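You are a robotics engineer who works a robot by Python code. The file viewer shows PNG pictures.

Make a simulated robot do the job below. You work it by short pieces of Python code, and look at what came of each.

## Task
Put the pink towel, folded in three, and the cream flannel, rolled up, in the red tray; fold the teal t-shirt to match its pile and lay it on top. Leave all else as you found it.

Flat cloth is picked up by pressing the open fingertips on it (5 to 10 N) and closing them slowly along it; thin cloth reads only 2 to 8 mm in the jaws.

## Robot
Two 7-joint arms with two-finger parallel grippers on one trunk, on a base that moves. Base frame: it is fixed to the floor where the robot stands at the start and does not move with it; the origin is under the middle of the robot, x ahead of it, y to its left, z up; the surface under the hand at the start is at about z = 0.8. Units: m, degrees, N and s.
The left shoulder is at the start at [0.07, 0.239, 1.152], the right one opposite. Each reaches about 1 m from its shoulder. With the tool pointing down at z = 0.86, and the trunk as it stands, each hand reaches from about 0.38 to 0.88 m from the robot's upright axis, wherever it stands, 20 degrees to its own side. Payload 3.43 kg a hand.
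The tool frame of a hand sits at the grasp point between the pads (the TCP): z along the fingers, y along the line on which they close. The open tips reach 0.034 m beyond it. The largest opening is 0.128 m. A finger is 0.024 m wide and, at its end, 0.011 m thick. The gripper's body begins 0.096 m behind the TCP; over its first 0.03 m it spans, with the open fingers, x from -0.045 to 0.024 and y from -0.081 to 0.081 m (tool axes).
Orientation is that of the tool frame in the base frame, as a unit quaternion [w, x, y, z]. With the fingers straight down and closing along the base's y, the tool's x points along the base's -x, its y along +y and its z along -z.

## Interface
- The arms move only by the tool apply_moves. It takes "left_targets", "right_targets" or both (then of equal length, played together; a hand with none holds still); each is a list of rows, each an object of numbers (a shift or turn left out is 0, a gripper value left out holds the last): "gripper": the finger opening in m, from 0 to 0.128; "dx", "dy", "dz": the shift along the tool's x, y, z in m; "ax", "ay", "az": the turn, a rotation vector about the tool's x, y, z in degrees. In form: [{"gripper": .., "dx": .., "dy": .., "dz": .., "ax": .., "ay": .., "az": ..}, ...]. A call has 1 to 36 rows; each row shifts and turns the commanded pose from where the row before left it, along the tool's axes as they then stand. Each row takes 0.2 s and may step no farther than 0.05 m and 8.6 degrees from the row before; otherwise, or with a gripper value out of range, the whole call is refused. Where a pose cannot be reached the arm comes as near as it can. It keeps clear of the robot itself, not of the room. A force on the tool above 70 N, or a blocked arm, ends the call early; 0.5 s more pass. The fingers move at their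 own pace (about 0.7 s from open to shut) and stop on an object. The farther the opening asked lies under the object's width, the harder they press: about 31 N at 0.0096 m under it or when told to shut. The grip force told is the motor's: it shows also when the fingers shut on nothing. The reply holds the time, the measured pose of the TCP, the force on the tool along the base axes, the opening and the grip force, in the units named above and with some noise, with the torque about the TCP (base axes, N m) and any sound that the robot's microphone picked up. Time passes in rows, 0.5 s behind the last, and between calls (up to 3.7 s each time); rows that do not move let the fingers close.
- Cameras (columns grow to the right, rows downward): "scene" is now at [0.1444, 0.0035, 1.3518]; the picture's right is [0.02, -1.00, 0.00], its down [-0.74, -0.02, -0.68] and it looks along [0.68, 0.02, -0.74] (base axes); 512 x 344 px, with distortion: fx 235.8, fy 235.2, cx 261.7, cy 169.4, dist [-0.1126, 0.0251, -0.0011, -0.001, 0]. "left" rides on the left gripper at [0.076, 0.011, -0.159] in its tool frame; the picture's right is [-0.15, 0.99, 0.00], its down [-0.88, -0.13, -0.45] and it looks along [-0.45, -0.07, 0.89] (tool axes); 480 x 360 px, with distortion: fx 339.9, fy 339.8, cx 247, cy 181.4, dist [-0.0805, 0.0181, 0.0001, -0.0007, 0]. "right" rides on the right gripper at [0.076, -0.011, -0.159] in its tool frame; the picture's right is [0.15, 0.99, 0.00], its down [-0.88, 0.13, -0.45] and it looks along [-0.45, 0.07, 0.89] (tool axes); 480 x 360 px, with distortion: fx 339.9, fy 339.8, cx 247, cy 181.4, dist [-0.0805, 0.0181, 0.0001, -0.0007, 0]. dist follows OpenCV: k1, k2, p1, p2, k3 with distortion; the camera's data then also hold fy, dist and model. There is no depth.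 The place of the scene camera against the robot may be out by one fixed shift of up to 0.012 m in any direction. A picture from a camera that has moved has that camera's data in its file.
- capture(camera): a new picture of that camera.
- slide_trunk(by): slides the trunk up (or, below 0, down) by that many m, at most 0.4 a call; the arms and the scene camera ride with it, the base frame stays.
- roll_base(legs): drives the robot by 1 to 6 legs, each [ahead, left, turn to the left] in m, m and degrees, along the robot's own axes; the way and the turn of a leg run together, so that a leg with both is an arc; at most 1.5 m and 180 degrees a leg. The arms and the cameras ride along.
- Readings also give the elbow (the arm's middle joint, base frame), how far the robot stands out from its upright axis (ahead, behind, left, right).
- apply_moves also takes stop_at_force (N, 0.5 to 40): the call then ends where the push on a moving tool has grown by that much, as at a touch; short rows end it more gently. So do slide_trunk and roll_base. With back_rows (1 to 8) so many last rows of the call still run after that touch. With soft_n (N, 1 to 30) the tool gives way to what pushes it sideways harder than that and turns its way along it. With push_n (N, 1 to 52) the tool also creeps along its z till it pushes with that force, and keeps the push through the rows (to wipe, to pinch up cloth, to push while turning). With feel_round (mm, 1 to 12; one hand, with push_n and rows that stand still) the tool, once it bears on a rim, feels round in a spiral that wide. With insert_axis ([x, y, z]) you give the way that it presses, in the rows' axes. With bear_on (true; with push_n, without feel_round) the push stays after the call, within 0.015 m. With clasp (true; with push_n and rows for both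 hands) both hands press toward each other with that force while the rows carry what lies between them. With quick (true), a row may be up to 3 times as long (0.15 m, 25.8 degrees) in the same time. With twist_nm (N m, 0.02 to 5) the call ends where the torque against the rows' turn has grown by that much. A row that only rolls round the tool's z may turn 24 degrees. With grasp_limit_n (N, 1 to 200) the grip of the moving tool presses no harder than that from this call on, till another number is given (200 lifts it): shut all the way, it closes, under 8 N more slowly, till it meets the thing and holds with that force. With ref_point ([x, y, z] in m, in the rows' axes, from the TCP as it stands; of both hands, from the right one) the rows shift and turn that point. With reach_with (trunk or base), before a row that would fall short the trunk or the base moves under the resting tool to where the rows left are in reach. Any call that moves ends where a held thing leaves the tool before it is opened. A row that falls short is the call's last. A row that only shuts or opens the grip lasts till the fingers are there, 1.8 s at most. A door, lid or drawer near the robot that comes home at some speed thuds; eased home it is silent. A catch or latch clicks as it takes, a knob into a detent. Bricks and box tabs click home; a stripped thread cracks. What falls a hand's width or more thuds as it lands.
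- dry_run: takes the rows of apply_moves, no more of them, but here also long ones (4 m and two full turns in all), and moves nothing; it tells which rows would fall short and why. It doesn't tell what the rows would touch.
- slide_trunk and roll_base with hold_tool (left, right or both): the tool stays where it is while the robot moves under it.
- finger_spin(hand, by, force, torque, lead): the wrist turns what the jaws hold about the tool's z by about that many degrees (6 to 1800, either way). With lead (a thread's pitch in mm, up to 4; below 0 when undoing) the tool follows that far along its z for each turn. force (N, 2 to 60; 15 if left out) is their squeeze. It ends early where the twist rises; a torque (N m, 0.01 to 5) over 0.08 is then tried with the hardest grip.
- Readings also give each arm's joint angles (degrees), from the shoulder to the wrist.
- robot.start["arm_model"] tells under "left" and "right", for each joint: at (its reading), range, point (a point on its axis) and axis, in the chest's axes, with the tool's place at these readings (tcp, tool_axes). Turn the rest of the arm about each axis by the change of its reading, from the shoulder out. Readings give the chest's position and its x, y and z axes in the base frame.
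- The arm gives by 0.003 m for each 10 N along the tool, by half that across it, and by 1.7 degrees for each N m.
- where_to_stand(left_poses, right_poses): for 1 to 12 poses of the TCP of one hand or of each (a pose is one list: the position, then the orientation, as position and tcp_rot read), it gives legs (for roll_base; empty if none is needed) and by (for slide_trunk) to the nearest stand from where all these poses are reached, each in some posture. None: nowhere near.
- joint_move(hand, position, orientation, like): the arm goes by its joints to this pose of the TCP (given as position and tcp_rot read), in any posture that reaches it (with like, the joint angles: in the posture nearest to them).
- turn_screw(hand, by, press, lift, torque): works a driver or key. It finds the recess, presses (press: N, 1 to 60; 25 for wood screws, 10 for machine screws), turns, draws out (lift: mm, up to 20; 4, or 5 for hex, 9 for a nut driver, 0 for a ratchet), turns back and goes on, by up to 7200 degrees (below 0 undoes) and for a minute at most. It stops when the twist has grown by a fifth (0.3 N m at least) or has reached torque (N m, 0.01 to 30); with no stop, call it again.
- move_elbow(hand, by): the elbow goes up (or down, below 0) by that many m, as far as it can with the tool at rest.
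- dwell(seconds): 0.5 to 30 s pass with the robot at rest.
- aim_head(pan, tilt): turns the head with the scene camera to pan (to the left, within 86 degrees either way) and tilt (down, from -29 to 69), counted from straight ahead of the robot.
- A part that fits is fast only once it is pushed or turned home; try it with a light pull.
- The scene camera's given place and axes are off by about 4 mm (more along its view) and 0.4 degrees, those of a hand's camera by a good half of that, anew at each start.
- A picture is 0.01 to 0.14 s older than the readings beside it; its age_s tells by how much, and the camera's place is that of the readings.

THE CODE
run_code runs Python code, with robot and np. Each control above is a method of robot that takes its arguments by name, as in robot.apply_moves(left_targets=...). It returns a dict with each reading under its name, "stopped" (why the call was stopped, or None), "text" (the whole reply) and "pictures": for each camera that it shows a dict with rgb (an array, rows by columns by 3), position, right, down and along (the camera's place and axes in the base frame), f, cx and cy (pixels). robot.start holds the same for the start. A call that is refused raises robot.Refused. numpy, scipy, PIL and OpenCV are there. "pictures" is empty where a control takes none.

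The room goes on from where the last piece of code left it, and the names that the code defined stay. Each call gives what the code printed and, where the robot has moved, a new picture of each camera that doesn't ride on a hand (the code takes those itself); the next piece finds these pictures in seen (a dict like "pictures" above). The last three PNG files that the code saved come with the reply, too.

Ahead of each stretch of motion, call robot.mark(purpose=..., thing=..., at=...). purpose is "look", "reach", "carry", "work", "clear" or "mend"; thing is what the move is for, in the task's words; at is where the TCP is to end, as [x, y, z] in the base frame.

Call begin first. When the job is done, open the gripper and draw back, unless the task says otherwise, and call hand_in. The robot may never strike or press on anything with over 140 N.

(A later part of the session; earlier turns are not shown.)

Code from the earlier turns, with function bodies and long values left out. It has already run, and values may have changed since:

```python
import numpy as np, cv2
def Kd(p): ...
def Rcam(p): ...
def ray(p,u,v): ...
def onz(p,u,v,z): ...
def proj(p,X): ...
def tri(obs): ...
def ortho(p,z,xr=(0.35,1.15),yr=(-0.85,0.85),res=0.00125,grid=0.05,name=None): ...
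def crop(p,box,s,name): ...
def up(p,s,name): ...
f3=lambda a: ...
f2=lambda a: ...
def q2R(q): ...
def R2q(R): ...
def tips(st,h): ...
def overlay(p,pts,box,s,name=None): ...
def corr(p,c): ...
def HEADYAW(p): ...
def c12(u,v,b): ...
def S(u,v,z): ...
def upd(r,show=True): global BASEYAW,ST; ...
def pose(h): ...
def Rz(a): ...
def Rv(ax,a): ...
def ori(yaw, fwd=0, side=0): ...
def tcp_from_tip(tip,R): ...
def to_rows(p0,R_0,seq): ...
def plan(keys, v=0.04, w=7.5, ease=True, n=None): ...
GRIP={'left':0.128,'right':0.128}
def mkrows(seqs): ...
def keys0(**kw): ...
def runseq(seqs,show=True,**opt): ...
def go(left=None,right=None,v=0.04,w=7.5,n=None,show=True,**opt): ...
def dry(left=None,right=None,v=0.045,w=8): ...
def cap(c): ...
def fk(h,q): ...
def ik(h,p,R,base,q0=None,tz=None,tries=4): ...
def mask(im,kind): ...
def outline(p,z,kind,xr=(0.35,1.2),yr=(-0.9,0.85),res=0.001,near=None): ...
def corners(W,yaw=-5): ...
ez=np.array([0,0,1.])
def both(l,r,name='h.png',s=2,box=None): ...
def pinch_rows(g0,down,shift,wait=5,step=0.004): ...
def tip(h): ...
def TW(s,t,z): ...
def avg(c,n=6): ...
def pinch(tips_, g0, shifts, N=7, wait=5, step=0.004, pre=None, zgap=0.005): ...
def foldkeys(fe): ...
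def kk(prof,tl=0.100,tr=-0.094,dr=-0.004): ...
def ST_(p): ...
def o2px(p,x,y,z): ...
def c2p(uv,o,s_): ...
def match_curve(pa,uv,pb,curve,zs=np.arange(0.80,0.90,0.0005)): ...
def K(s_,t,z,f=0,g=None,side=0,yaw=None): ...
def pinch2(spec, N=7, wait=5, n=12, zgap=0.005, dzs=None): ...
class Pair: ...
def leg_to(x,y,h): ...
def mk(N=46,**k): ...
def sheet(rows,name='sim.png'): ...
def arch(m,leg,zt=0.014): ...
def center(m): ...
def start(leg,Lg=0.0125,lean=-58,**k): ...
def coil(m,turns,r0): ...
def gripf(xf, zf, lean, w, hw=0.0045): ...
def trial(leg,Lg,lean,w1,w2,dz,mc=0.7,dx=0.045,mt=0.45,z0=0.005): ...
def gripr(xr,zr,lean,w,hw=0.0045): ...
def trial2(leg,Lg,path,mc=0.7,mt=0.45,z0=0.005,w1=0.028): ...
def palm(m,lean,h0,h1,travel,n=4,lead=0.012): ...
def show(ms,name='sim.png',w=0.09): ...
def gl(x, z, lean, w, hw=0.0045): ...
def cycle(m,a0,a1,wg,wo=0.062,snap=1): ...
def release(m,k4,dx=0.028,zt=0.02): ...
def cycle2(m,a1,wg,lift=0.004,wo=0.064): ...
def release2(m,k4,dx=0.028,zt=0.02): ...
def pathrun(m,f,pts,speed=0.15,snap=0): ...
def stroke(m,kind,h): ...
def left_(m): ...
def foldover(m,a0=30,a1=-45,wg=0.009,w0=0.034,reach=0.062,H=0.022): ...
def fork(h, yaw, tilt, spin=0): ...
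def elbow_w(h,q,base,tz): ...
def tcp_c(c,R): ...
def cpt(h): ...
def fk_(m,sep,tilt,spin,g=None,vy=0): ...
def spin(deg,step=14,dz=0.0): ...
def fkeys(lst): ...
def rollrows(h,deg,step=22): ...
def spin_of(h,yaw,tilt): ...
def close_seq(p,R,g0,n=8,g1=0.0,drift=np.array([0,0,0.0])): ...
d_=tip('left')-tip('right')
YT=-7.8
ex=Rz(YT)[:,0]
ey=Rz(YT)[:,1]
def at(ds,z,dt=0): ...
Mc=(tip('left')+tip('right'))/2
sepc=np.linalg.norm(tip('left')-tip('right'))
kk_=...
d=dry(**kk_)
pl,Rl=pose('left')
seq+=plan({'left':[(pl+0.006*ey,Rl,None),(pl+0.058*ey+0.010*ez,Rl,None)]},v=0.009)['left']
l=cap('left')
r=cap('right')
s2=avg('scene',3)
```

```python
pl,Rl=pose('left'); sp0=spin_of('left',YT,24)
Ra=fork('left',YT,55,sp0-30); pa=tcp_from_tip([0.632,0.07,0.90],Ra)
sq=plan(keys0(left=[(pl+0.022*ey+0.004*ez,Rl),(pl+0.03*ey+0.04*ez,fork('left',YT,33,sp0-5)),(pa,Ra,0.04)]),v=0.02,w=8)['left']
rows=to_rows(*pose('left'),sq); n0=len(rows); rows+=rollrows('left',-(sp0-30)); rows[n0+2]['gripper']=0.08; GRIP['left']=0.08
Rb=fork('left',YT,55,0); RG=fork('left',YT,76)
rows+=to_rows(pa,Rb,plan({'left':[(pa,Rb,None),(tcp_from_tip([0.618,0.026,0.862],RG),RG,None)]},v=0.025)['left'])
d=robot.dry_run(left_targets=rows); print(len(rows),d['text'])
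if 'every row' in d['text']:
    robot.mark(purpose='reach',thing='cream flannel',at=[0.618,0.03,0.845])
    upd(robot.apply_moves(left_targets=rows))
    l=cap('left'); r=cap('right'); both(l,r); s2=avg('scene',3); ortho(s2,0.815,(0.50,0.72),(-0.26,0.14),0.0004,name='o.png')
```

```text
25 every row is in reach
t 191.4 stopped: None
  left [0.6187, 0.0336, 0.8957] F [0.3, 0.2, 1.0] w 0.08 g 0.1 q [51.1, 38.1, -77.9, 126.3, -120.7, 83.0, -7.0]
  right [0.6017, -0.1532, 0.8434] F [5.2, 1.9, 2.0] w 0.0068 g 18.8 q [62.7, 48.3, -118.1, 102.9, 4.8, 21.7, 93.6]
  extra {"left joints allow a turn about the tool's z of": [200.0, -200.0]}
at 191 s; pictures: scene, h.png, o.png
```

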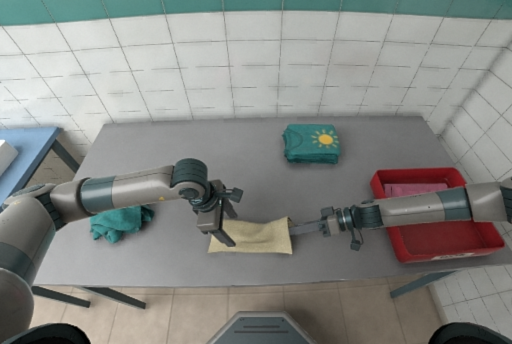

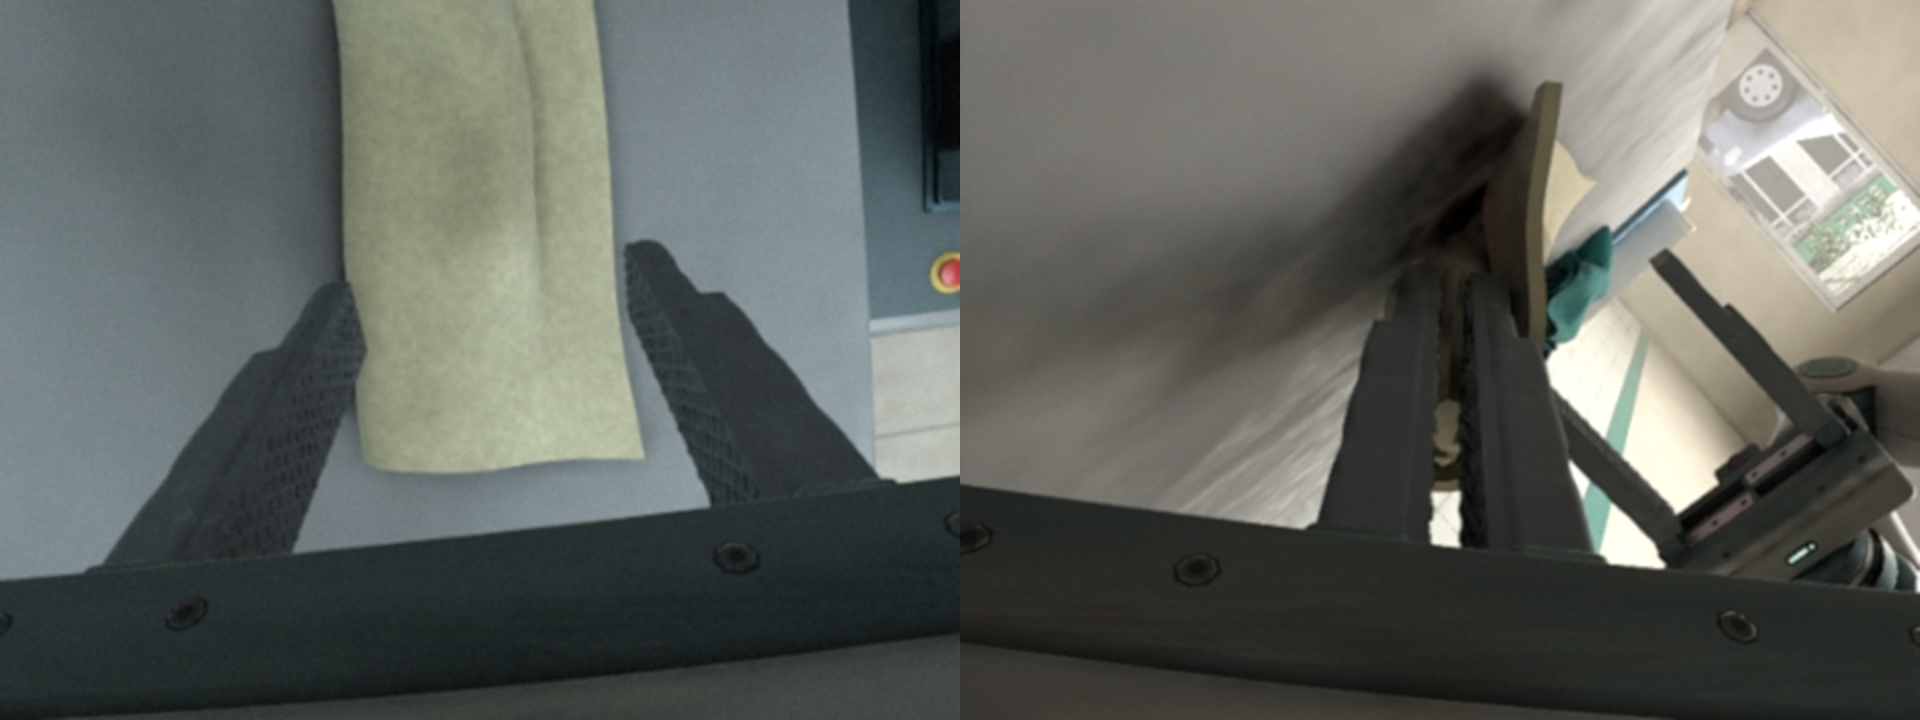

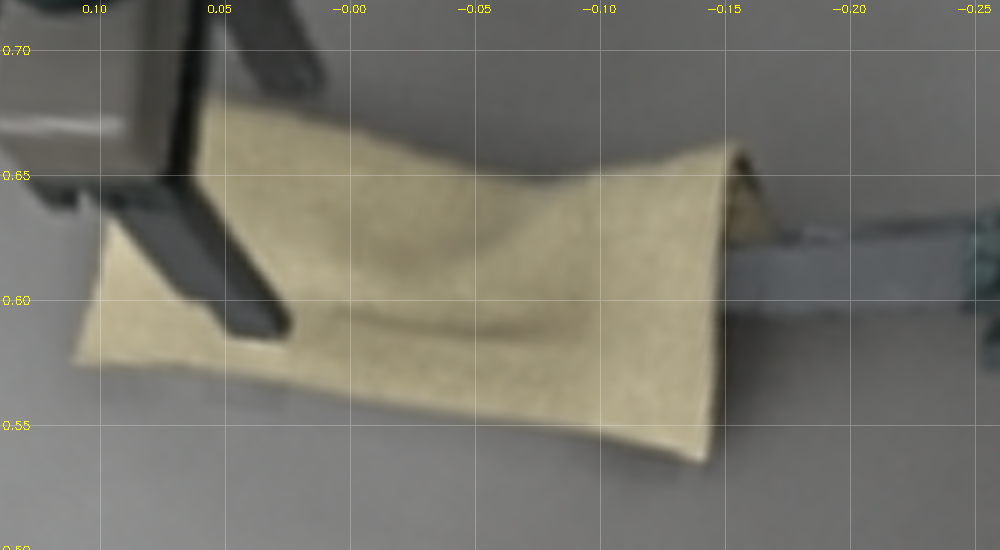

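```python
RG=fork('left',YT,76); c0=np.array([0.633,0.034,0.8035])
robot.mark(purpose='work',thing='cream flannel',at=list(tcp_c(c0-0.02*ex,RG)))
go(left=[(tcp_c(c0+0.03*ez,RG),RG,0.10),(tcp_c(c0+0.004*ez,RG),RG,0.10)],v=0.02,show=False)
dn=RG.T@np.array([0,0,-1.0]); dv=RG.T@(-0.019*ex)
rows=[dict(dz=0.0)]*3+[dict(dx=float(dv[0]/5),dy=float(dv[1]/5),dz=float(dv[2]/5),gripper=0.10+0.026*i/5) for i in range(1,6)]
upd(robot.apply_moves(left_targets=rows,push_n=4,insert_axis=[float(x) for x in dn])); GRIP['left']=0.126
l=cap('left'); r=cap('right'); both(l,r); s2=avg('scene',3); ortho(s2,0.815,(0.50,0.72),(-0.26,0.14),0.0004,name='o.png');
```

```text
t 195.1 stopped: None
  left [0.6134, 0.0326, 0.8386] F [1.2, 0.2, 2.6] w 0.126 g 0.1 q [46.2, 37.4, -80.1, 121.2, -126.0, 78.5, -9.5]
  right [0.6018, -0.1533, 0.8434] F [5.1, 2.0, 2.1] w 0.0068 g 18.6 q [62.7, 48.3, -118.1, 102.8, 4.8, 21.7, 93.6]
  extra {"left joints allow a turn about the tool's z of": [210.0, -220.0]}
at 195 s; pictures: scene, h.png, o.png
```

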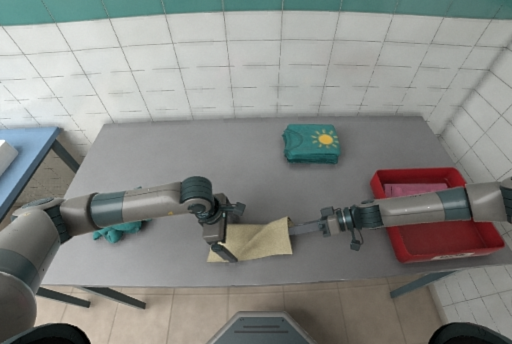

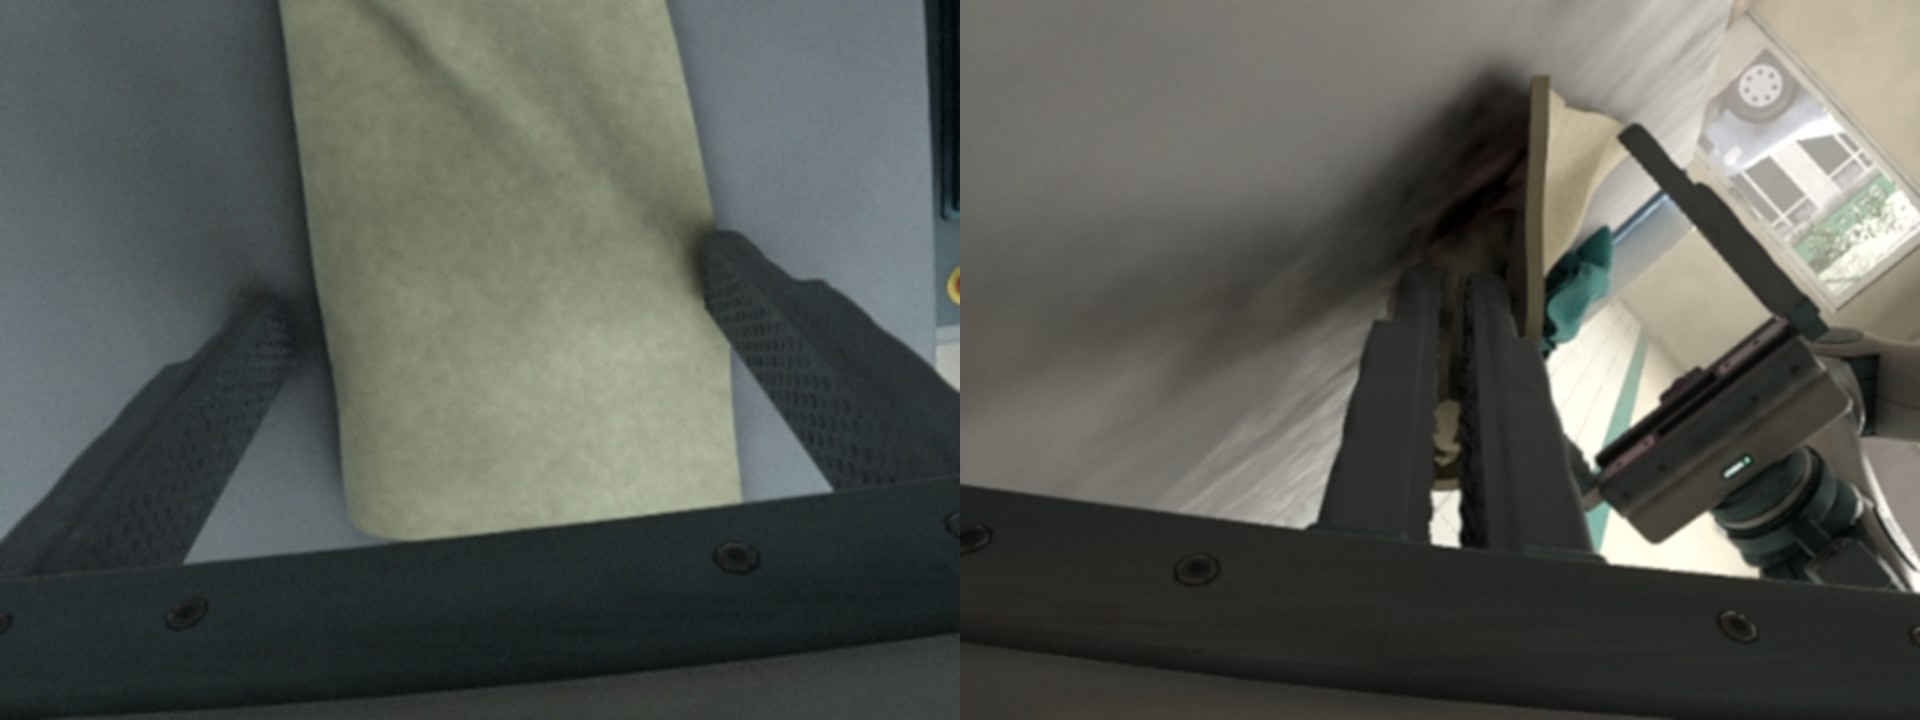

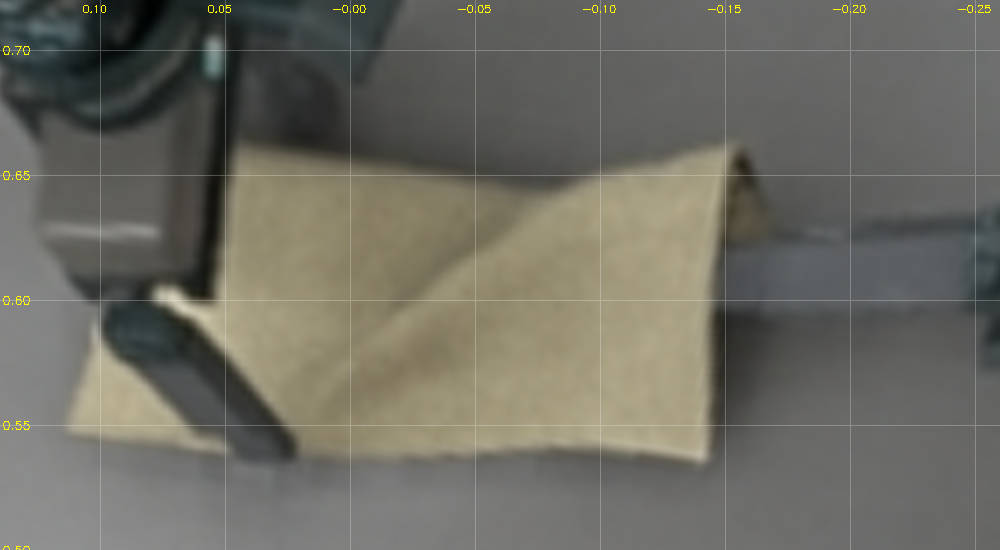

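```python
import inspect
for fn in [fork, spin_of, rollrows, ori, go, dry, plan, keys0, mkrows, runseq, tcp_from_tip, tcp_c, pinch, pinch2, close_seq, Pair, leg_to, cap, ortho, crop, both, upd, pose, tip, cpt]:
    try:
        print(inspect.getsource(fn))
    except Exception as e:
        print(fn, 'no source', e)
S=cap('scene'); L=cap('left'); Rr=cap('right')
up(S,'s.png') if False else None
from PIL import Image
Image.fromarray(S['rgb']).resize((1536,1032),Image.LANCZOS).save('s.png')
both(L,Rr)
print(pose('left'),pose('right'),GRIP)
```

```text
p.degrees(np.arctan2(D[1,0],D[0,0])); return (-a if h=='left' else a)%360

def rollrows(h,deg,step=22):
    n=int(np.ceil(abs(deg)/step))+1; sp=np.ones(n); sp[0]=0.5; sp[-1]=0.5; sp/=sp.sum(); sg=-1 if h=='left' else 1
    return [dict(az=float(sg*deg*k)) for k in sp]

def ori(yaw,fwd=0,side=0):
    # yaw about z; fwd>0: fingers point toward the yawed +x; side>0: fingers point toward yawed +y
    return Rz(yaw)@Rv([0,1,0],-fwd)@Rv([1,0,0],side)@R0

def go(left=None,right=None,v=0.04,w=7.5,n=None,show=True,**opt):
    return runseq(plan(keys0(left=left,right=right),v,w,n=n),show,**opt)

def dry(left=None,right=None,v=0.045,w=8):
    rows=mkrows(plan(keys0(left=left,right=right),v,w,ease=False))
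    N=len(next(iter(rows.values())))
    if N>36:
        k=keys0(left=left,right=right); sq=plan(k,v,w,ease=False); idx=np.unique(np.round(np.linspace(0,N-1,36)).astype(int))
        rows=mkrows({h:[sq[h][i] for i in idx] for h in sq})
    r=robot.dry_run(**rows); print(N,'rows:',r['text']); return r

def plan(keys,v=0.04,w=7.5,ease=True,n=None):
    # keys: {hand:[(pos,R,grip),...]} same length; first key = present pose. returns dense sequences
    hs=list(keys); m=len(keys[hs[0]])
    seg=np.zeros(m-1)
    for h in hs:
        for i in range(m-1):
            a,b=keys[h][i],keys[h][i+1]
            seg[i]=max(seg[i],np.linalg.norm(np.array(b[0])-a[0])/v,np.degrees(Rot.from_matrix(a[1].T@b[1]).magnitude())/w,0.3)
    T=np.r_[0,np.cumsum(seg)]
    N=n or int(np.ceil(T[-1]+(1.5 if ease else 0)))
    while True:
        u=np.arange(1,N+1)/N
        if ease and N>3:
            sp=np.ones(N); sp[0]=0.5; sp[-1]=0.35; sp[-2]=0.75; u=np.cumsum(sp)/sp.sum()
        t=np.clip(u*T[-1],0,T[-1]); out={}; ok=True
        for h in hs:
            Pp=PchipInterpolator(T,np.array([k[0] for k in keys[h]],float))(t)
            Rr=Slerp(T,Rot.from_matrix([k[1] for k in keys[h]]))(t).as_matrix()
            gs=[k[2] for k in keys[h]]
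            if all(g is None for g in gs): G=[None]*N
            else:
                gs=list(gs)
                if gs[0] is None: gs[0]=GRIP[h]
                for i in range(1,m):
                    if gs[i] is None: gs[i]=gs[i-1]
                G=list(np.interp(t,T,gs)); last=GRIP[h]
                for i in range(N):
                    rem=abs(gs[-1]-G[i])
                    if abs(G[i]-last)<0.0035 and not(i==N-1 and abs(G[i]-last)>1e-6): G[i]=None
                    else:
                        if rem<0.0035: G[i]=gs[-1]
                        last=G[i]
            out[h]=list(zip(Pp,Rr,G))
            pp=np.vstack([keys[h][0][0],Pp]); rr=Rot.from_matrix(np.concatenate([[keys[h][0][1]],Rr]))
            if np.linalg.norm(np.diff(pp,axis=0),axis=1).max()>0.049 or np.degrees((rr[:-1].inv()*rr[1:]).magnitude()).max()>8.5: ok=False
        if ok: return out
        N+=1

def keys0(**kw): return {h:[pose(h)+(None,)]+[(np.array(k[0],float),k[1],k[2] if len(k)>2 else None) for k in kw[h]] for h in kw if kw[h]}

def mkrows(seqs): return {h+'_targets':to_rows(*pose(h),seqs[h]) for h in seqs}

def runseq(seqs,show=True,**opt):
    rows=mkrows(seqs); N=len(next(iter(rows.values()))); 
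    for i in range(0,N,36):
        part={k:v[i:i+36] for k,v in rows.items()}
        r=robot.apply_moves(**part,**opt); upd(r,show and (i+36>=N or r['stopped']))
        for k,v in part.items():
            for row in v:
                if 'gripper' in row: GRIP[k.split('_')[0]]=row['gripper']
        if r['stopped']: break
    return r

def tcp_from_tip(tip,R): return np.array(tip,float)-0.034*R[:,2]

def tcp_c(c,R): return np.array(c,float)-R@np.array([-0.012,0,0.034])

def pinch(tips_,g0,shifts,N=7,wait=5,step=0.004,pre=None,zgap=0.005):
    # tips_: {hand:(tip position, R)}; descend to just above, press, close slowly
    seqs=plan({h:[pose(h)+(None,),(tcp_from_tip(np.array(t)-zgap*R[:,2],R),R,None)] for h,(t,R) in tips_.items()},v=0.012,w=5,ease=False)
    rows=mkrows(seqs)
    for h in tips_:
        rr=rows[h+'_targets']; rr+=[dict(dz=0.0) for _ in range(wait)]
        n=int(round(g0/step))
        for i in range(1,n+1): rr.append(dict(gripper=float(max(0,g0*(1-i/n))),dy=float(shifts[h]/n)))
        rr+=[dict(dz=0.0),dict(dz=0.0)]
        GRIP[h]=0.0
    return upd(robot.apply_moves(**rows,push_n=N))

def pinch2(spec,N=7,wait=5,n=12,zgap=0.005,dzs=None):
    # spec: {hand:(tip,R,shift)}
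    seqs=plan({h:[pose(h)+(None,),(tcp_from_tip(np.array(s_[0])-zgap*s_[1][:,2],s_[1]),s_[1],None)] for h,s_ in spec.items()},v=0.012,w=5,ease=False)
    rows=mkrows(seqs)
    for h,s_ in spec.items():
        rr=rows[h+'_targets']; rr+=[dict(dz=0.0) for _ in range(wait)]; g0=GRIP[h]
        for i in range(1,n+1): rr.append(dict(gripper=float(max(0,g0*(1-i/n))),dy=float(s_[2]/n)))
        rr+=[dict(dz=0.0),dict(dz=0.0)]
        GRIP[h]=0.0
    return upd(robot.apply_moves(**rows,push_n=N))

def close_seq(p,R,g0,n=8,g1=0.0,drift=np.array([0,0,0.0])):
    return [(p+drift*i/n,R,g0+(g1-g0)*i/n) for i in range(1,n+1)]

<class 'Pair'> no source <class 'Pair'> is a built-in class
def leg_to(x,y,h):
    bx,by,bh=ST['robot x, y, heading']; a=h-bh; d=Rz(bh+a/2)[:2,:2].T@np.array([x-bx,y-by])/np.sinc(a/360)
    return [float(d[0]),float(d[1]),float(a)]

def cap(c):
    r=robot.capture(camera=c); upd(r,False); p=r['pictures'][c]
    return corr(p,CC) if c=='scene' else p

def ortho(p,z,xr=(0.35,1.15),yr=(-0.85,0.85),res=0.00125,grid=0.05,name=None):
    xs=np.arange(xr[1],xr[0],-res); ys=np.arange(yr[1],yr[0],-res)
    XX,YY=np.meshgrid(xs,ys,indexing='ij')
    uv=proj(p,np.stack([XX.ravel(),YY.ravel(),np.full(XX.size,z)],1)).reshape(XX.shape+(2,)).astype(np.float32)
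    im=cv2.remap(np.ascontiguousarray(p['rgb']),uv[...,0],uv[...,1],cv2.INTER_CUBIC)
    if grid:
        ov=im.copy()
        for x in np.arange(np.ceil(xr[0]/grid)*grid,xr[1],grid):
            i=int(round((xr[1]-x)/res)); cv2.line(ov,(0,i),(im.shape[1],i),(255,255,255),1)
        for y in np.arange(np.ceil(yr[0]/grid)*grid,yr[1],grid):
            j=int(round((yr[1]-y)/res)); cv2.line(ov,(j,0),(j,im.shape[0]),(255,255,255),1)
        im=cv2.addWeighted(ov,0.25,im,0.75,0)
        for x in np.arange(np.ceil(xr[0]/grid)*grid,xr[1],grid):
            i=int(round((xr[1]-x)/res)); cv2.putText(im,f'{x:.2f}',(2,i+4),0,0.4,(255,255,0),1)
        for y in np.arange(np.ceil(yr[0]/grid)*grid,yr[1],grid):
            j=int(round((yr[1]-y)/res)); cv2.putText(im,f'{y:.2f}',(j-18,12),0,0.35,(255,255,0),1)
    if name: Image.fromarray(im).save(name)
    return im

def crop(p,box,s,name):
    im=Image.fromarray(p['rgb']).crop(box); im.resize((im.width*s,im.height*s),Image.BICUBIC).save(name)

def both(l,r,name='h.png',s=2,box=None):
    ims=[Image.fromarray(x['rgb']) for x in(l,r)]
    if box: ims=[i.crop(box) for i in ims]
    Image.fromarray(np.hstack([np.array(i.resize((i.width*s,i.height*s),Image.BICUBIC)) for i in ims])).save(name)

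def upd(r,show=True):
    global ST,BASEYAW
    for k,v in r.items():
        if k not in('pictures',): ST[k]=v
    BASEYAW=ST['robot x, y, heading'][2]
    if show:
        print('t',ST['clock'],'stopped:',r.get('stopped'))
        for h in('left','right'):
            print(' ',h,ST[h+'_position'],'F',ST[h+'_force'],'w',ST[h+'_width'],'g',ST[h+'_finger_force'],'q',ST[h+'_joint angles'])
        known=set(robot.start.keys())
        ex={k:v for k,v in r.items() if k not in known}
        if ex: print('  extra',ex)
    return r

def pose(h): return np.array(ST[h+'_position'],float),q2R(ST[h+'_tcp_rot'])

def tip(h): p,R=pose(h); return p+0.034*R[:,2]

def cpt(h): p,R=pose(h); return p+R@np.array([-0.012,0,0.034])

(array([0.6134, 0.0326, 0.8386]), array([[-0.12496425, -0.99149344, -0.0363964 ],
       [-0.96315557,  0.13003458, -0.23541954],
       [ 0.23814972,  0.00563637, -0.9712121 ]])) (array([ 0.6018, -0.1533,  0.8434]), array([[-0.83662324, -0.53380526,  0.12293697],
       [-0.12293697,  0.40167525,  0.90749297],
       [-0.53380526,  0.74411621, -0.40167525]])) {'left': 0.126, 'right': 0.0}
at 195 s; pictures: s.png, h.png
```

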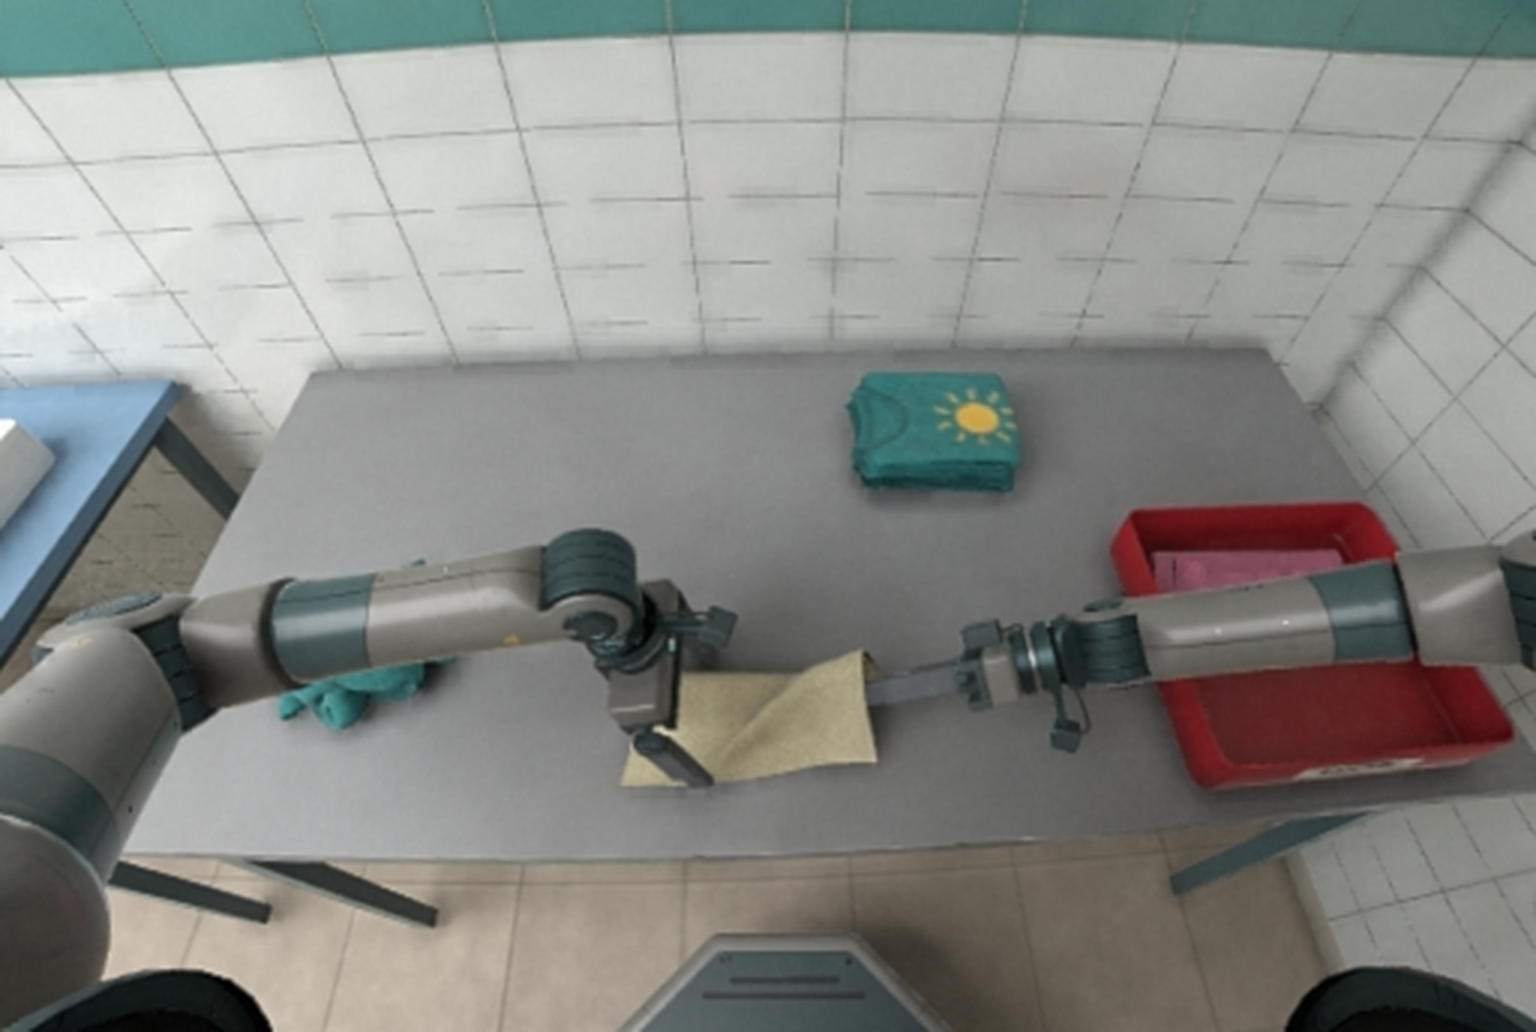

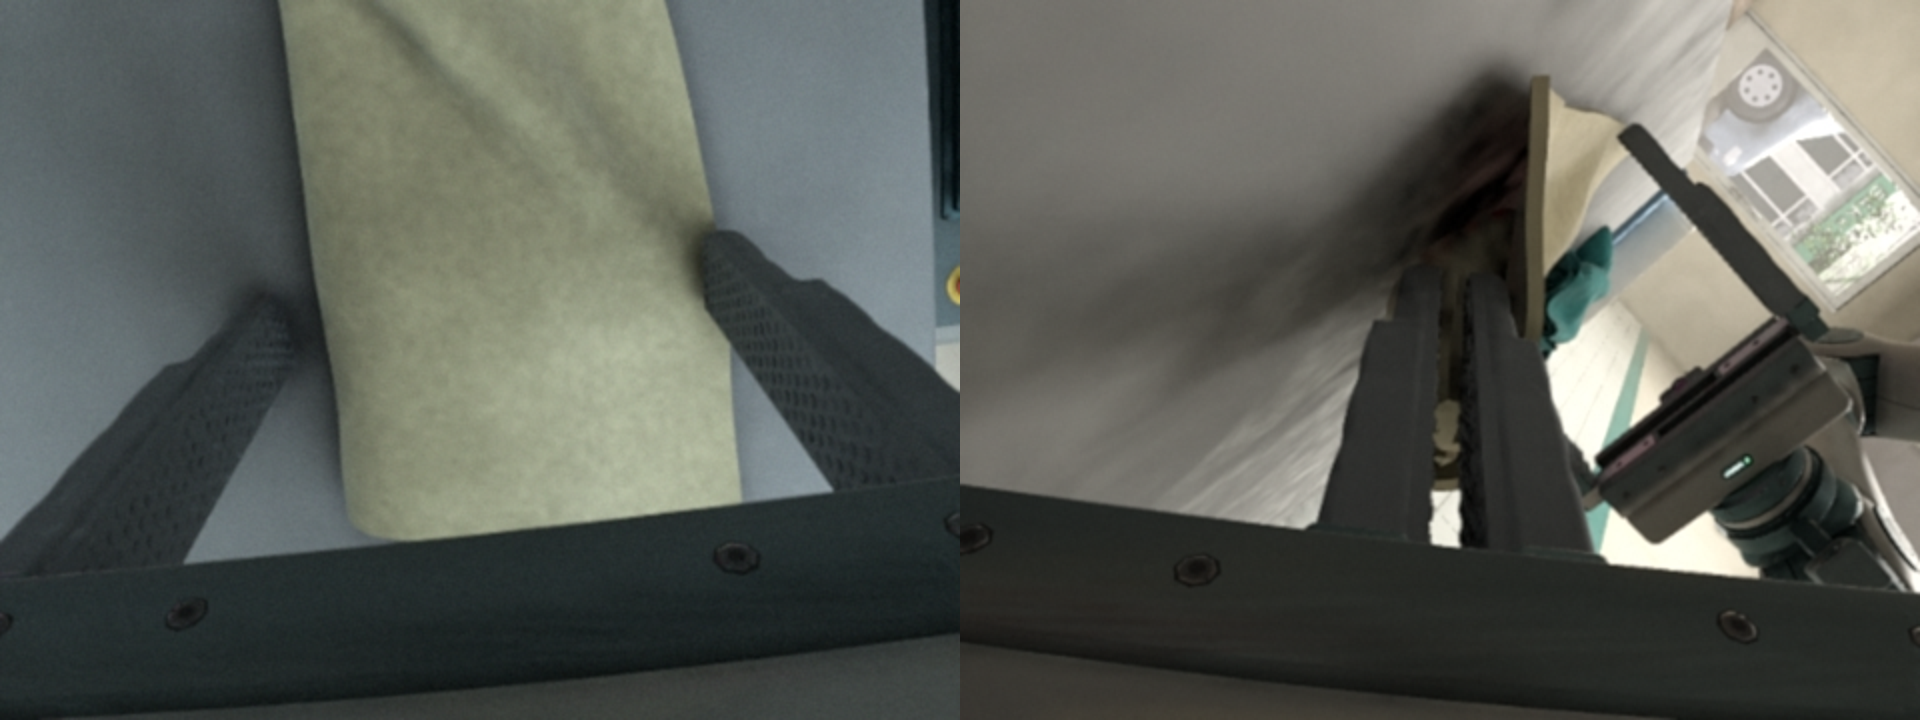

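```python
S=avg('scene',4)
crop(S,(190,195,330,280),9,'c.png')
ortho(S,0.803,(0.48,0.75),(-0.25,0.2),0.0005,0.025,name='o.png');
print(YT,ex,ey)
```

```text
-7.8 [ 0.99074784 -0.13571557 -0.        ] [0.13571557 0.99074784 0.        ]
at 195 s; pictures: c.png, o.png
```

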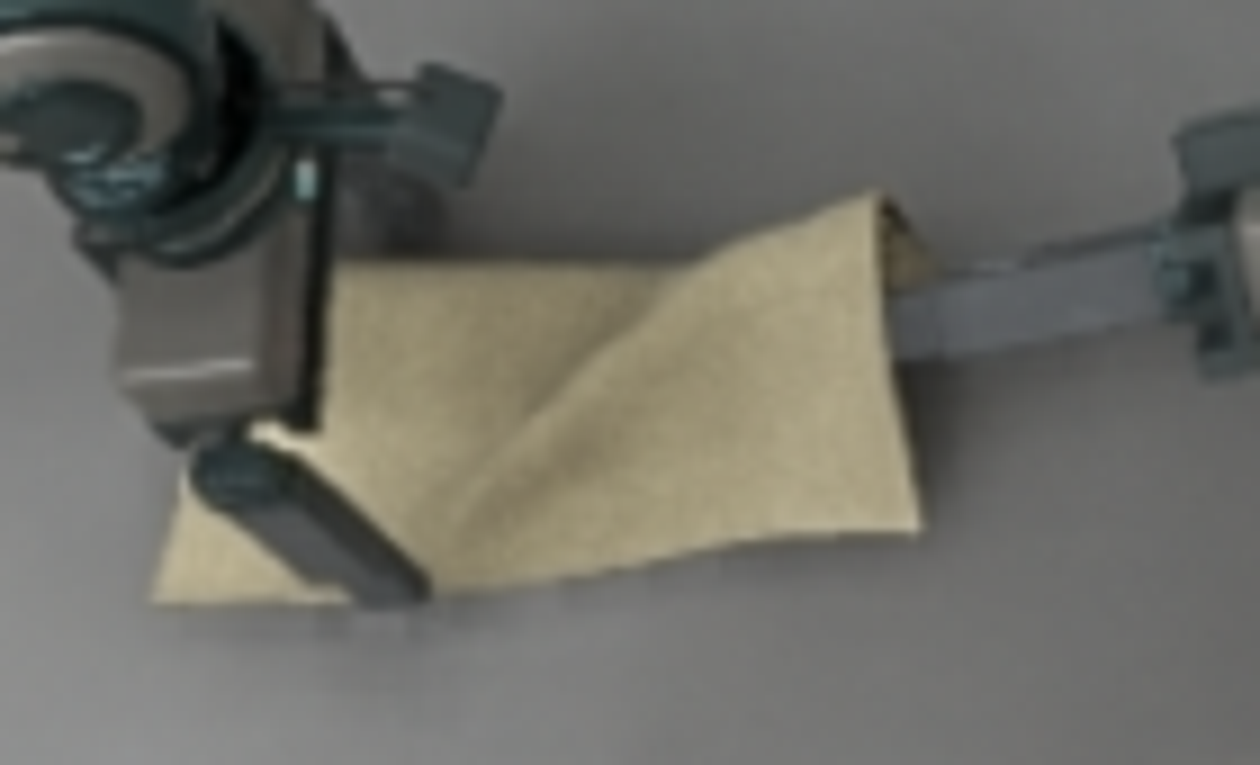

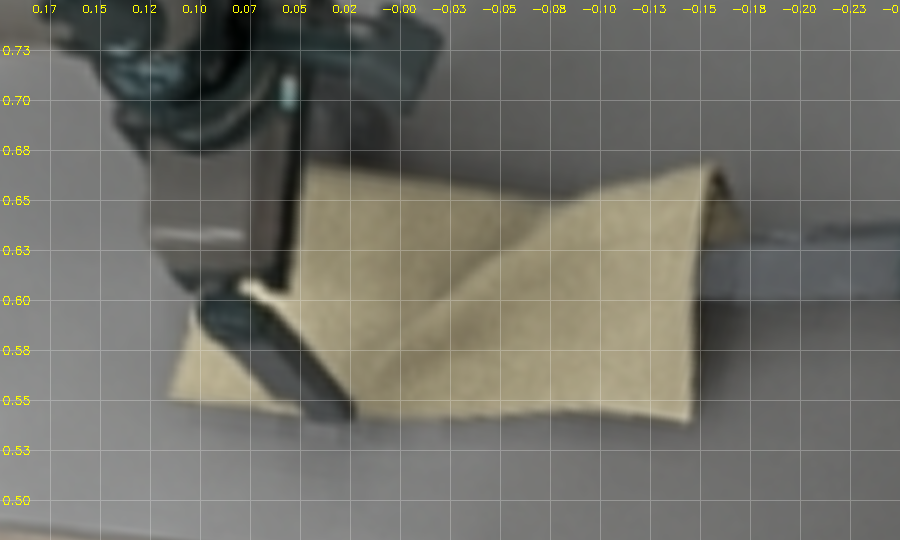

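```python
RL=fork('left',YT,76)
t0=tip('left'); print(t0)
cen=t0+0.021*ex; cen[2]=0.8125
robot.mark(purpose='reach',thing='cream flannel',at=[float(v) for v in tcp_from_tip(cen,RL)])
k1=t0+0.002*ex; k1[2]=0.814
seq=[(tcp_from_tip(k1,RL),RL,None)]
n=7
for i in range(1,n+1):
    c=k1+(cen-k1)*i/n
    seq.append((tcp_from_tip(c,RL),RL,0.126+(0.022-0.126)*i/n))
r=runseq({'left':seq})
S=avg('scene',3); L=cap('left'); Rr=cap('right')
crop(S,(190,195,330,280),9,'c.png'); both(L,Rr)
```

```text
[0.61216252 0.02459574 0.80557879]
t 197.5 stopped: stopped in row 8 (left hand): the held thing left the tool; the commanded pose is now the measured one
  left [0.6339, 0.0304, 0.8457] F [-0.6, -0.2, 2.0] w 0.022 g 4.0 q [47.7, 37.3, -79.1, 119.1, -123.8, 77.8, -12.3]
  right [0.6017, -0.1532, 0.8434] F [5.1, 2.5, 1.9] w 0.0068 g 18.6 q [62.7, 48.3, -118.1, 102.8, 4.8, 21.7, 93.6]
  extra {"left joints allow a turn about the tool's z of": [200.0, -220.0], 'stopped in row 8 (left hand)': 'the held thing left the tool; the commanded pose is now the measured one'}
at 197 s; pictures: scene, c.png, h.png
```

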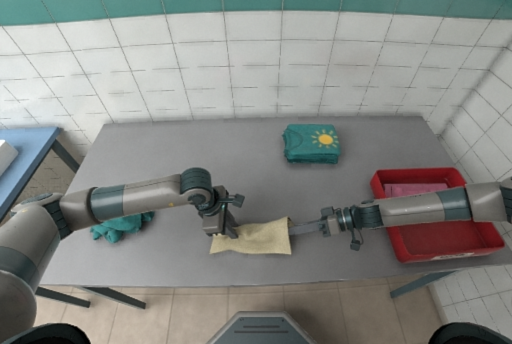

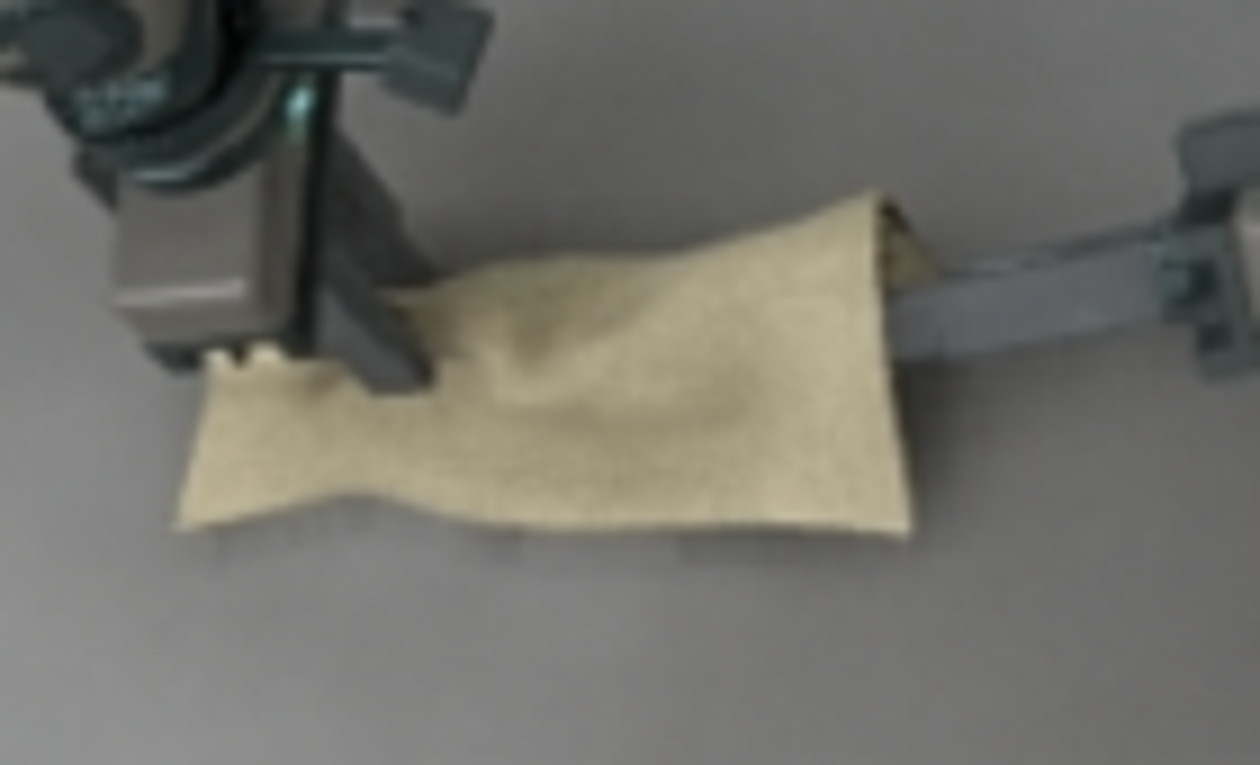

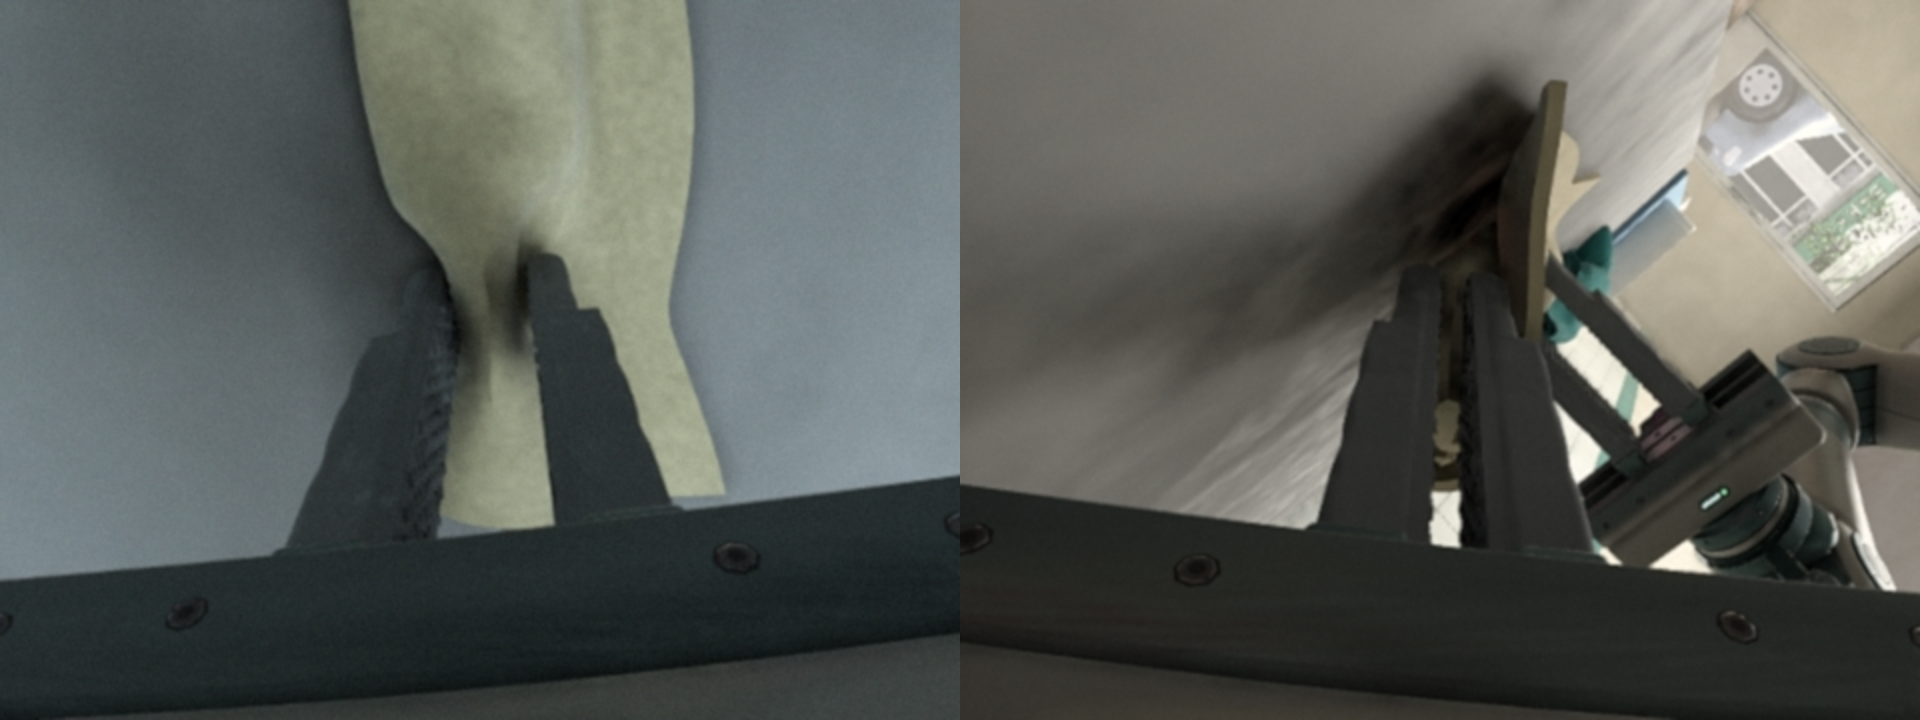

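```python
L=avg('left',5); Rr=avg('right',5)
crop(L,(160,70,380,280),6,'c.png'); crop(Rr,(200,30,380,230),6,'d.png')
print(tip('left'),GRIP)
```

```text
[0.63278647 0.02210363 0.81274654] {'left': 0.021999999999999992, 'right': 0.0}
at 197 s; pictures: c.png, d.png
```

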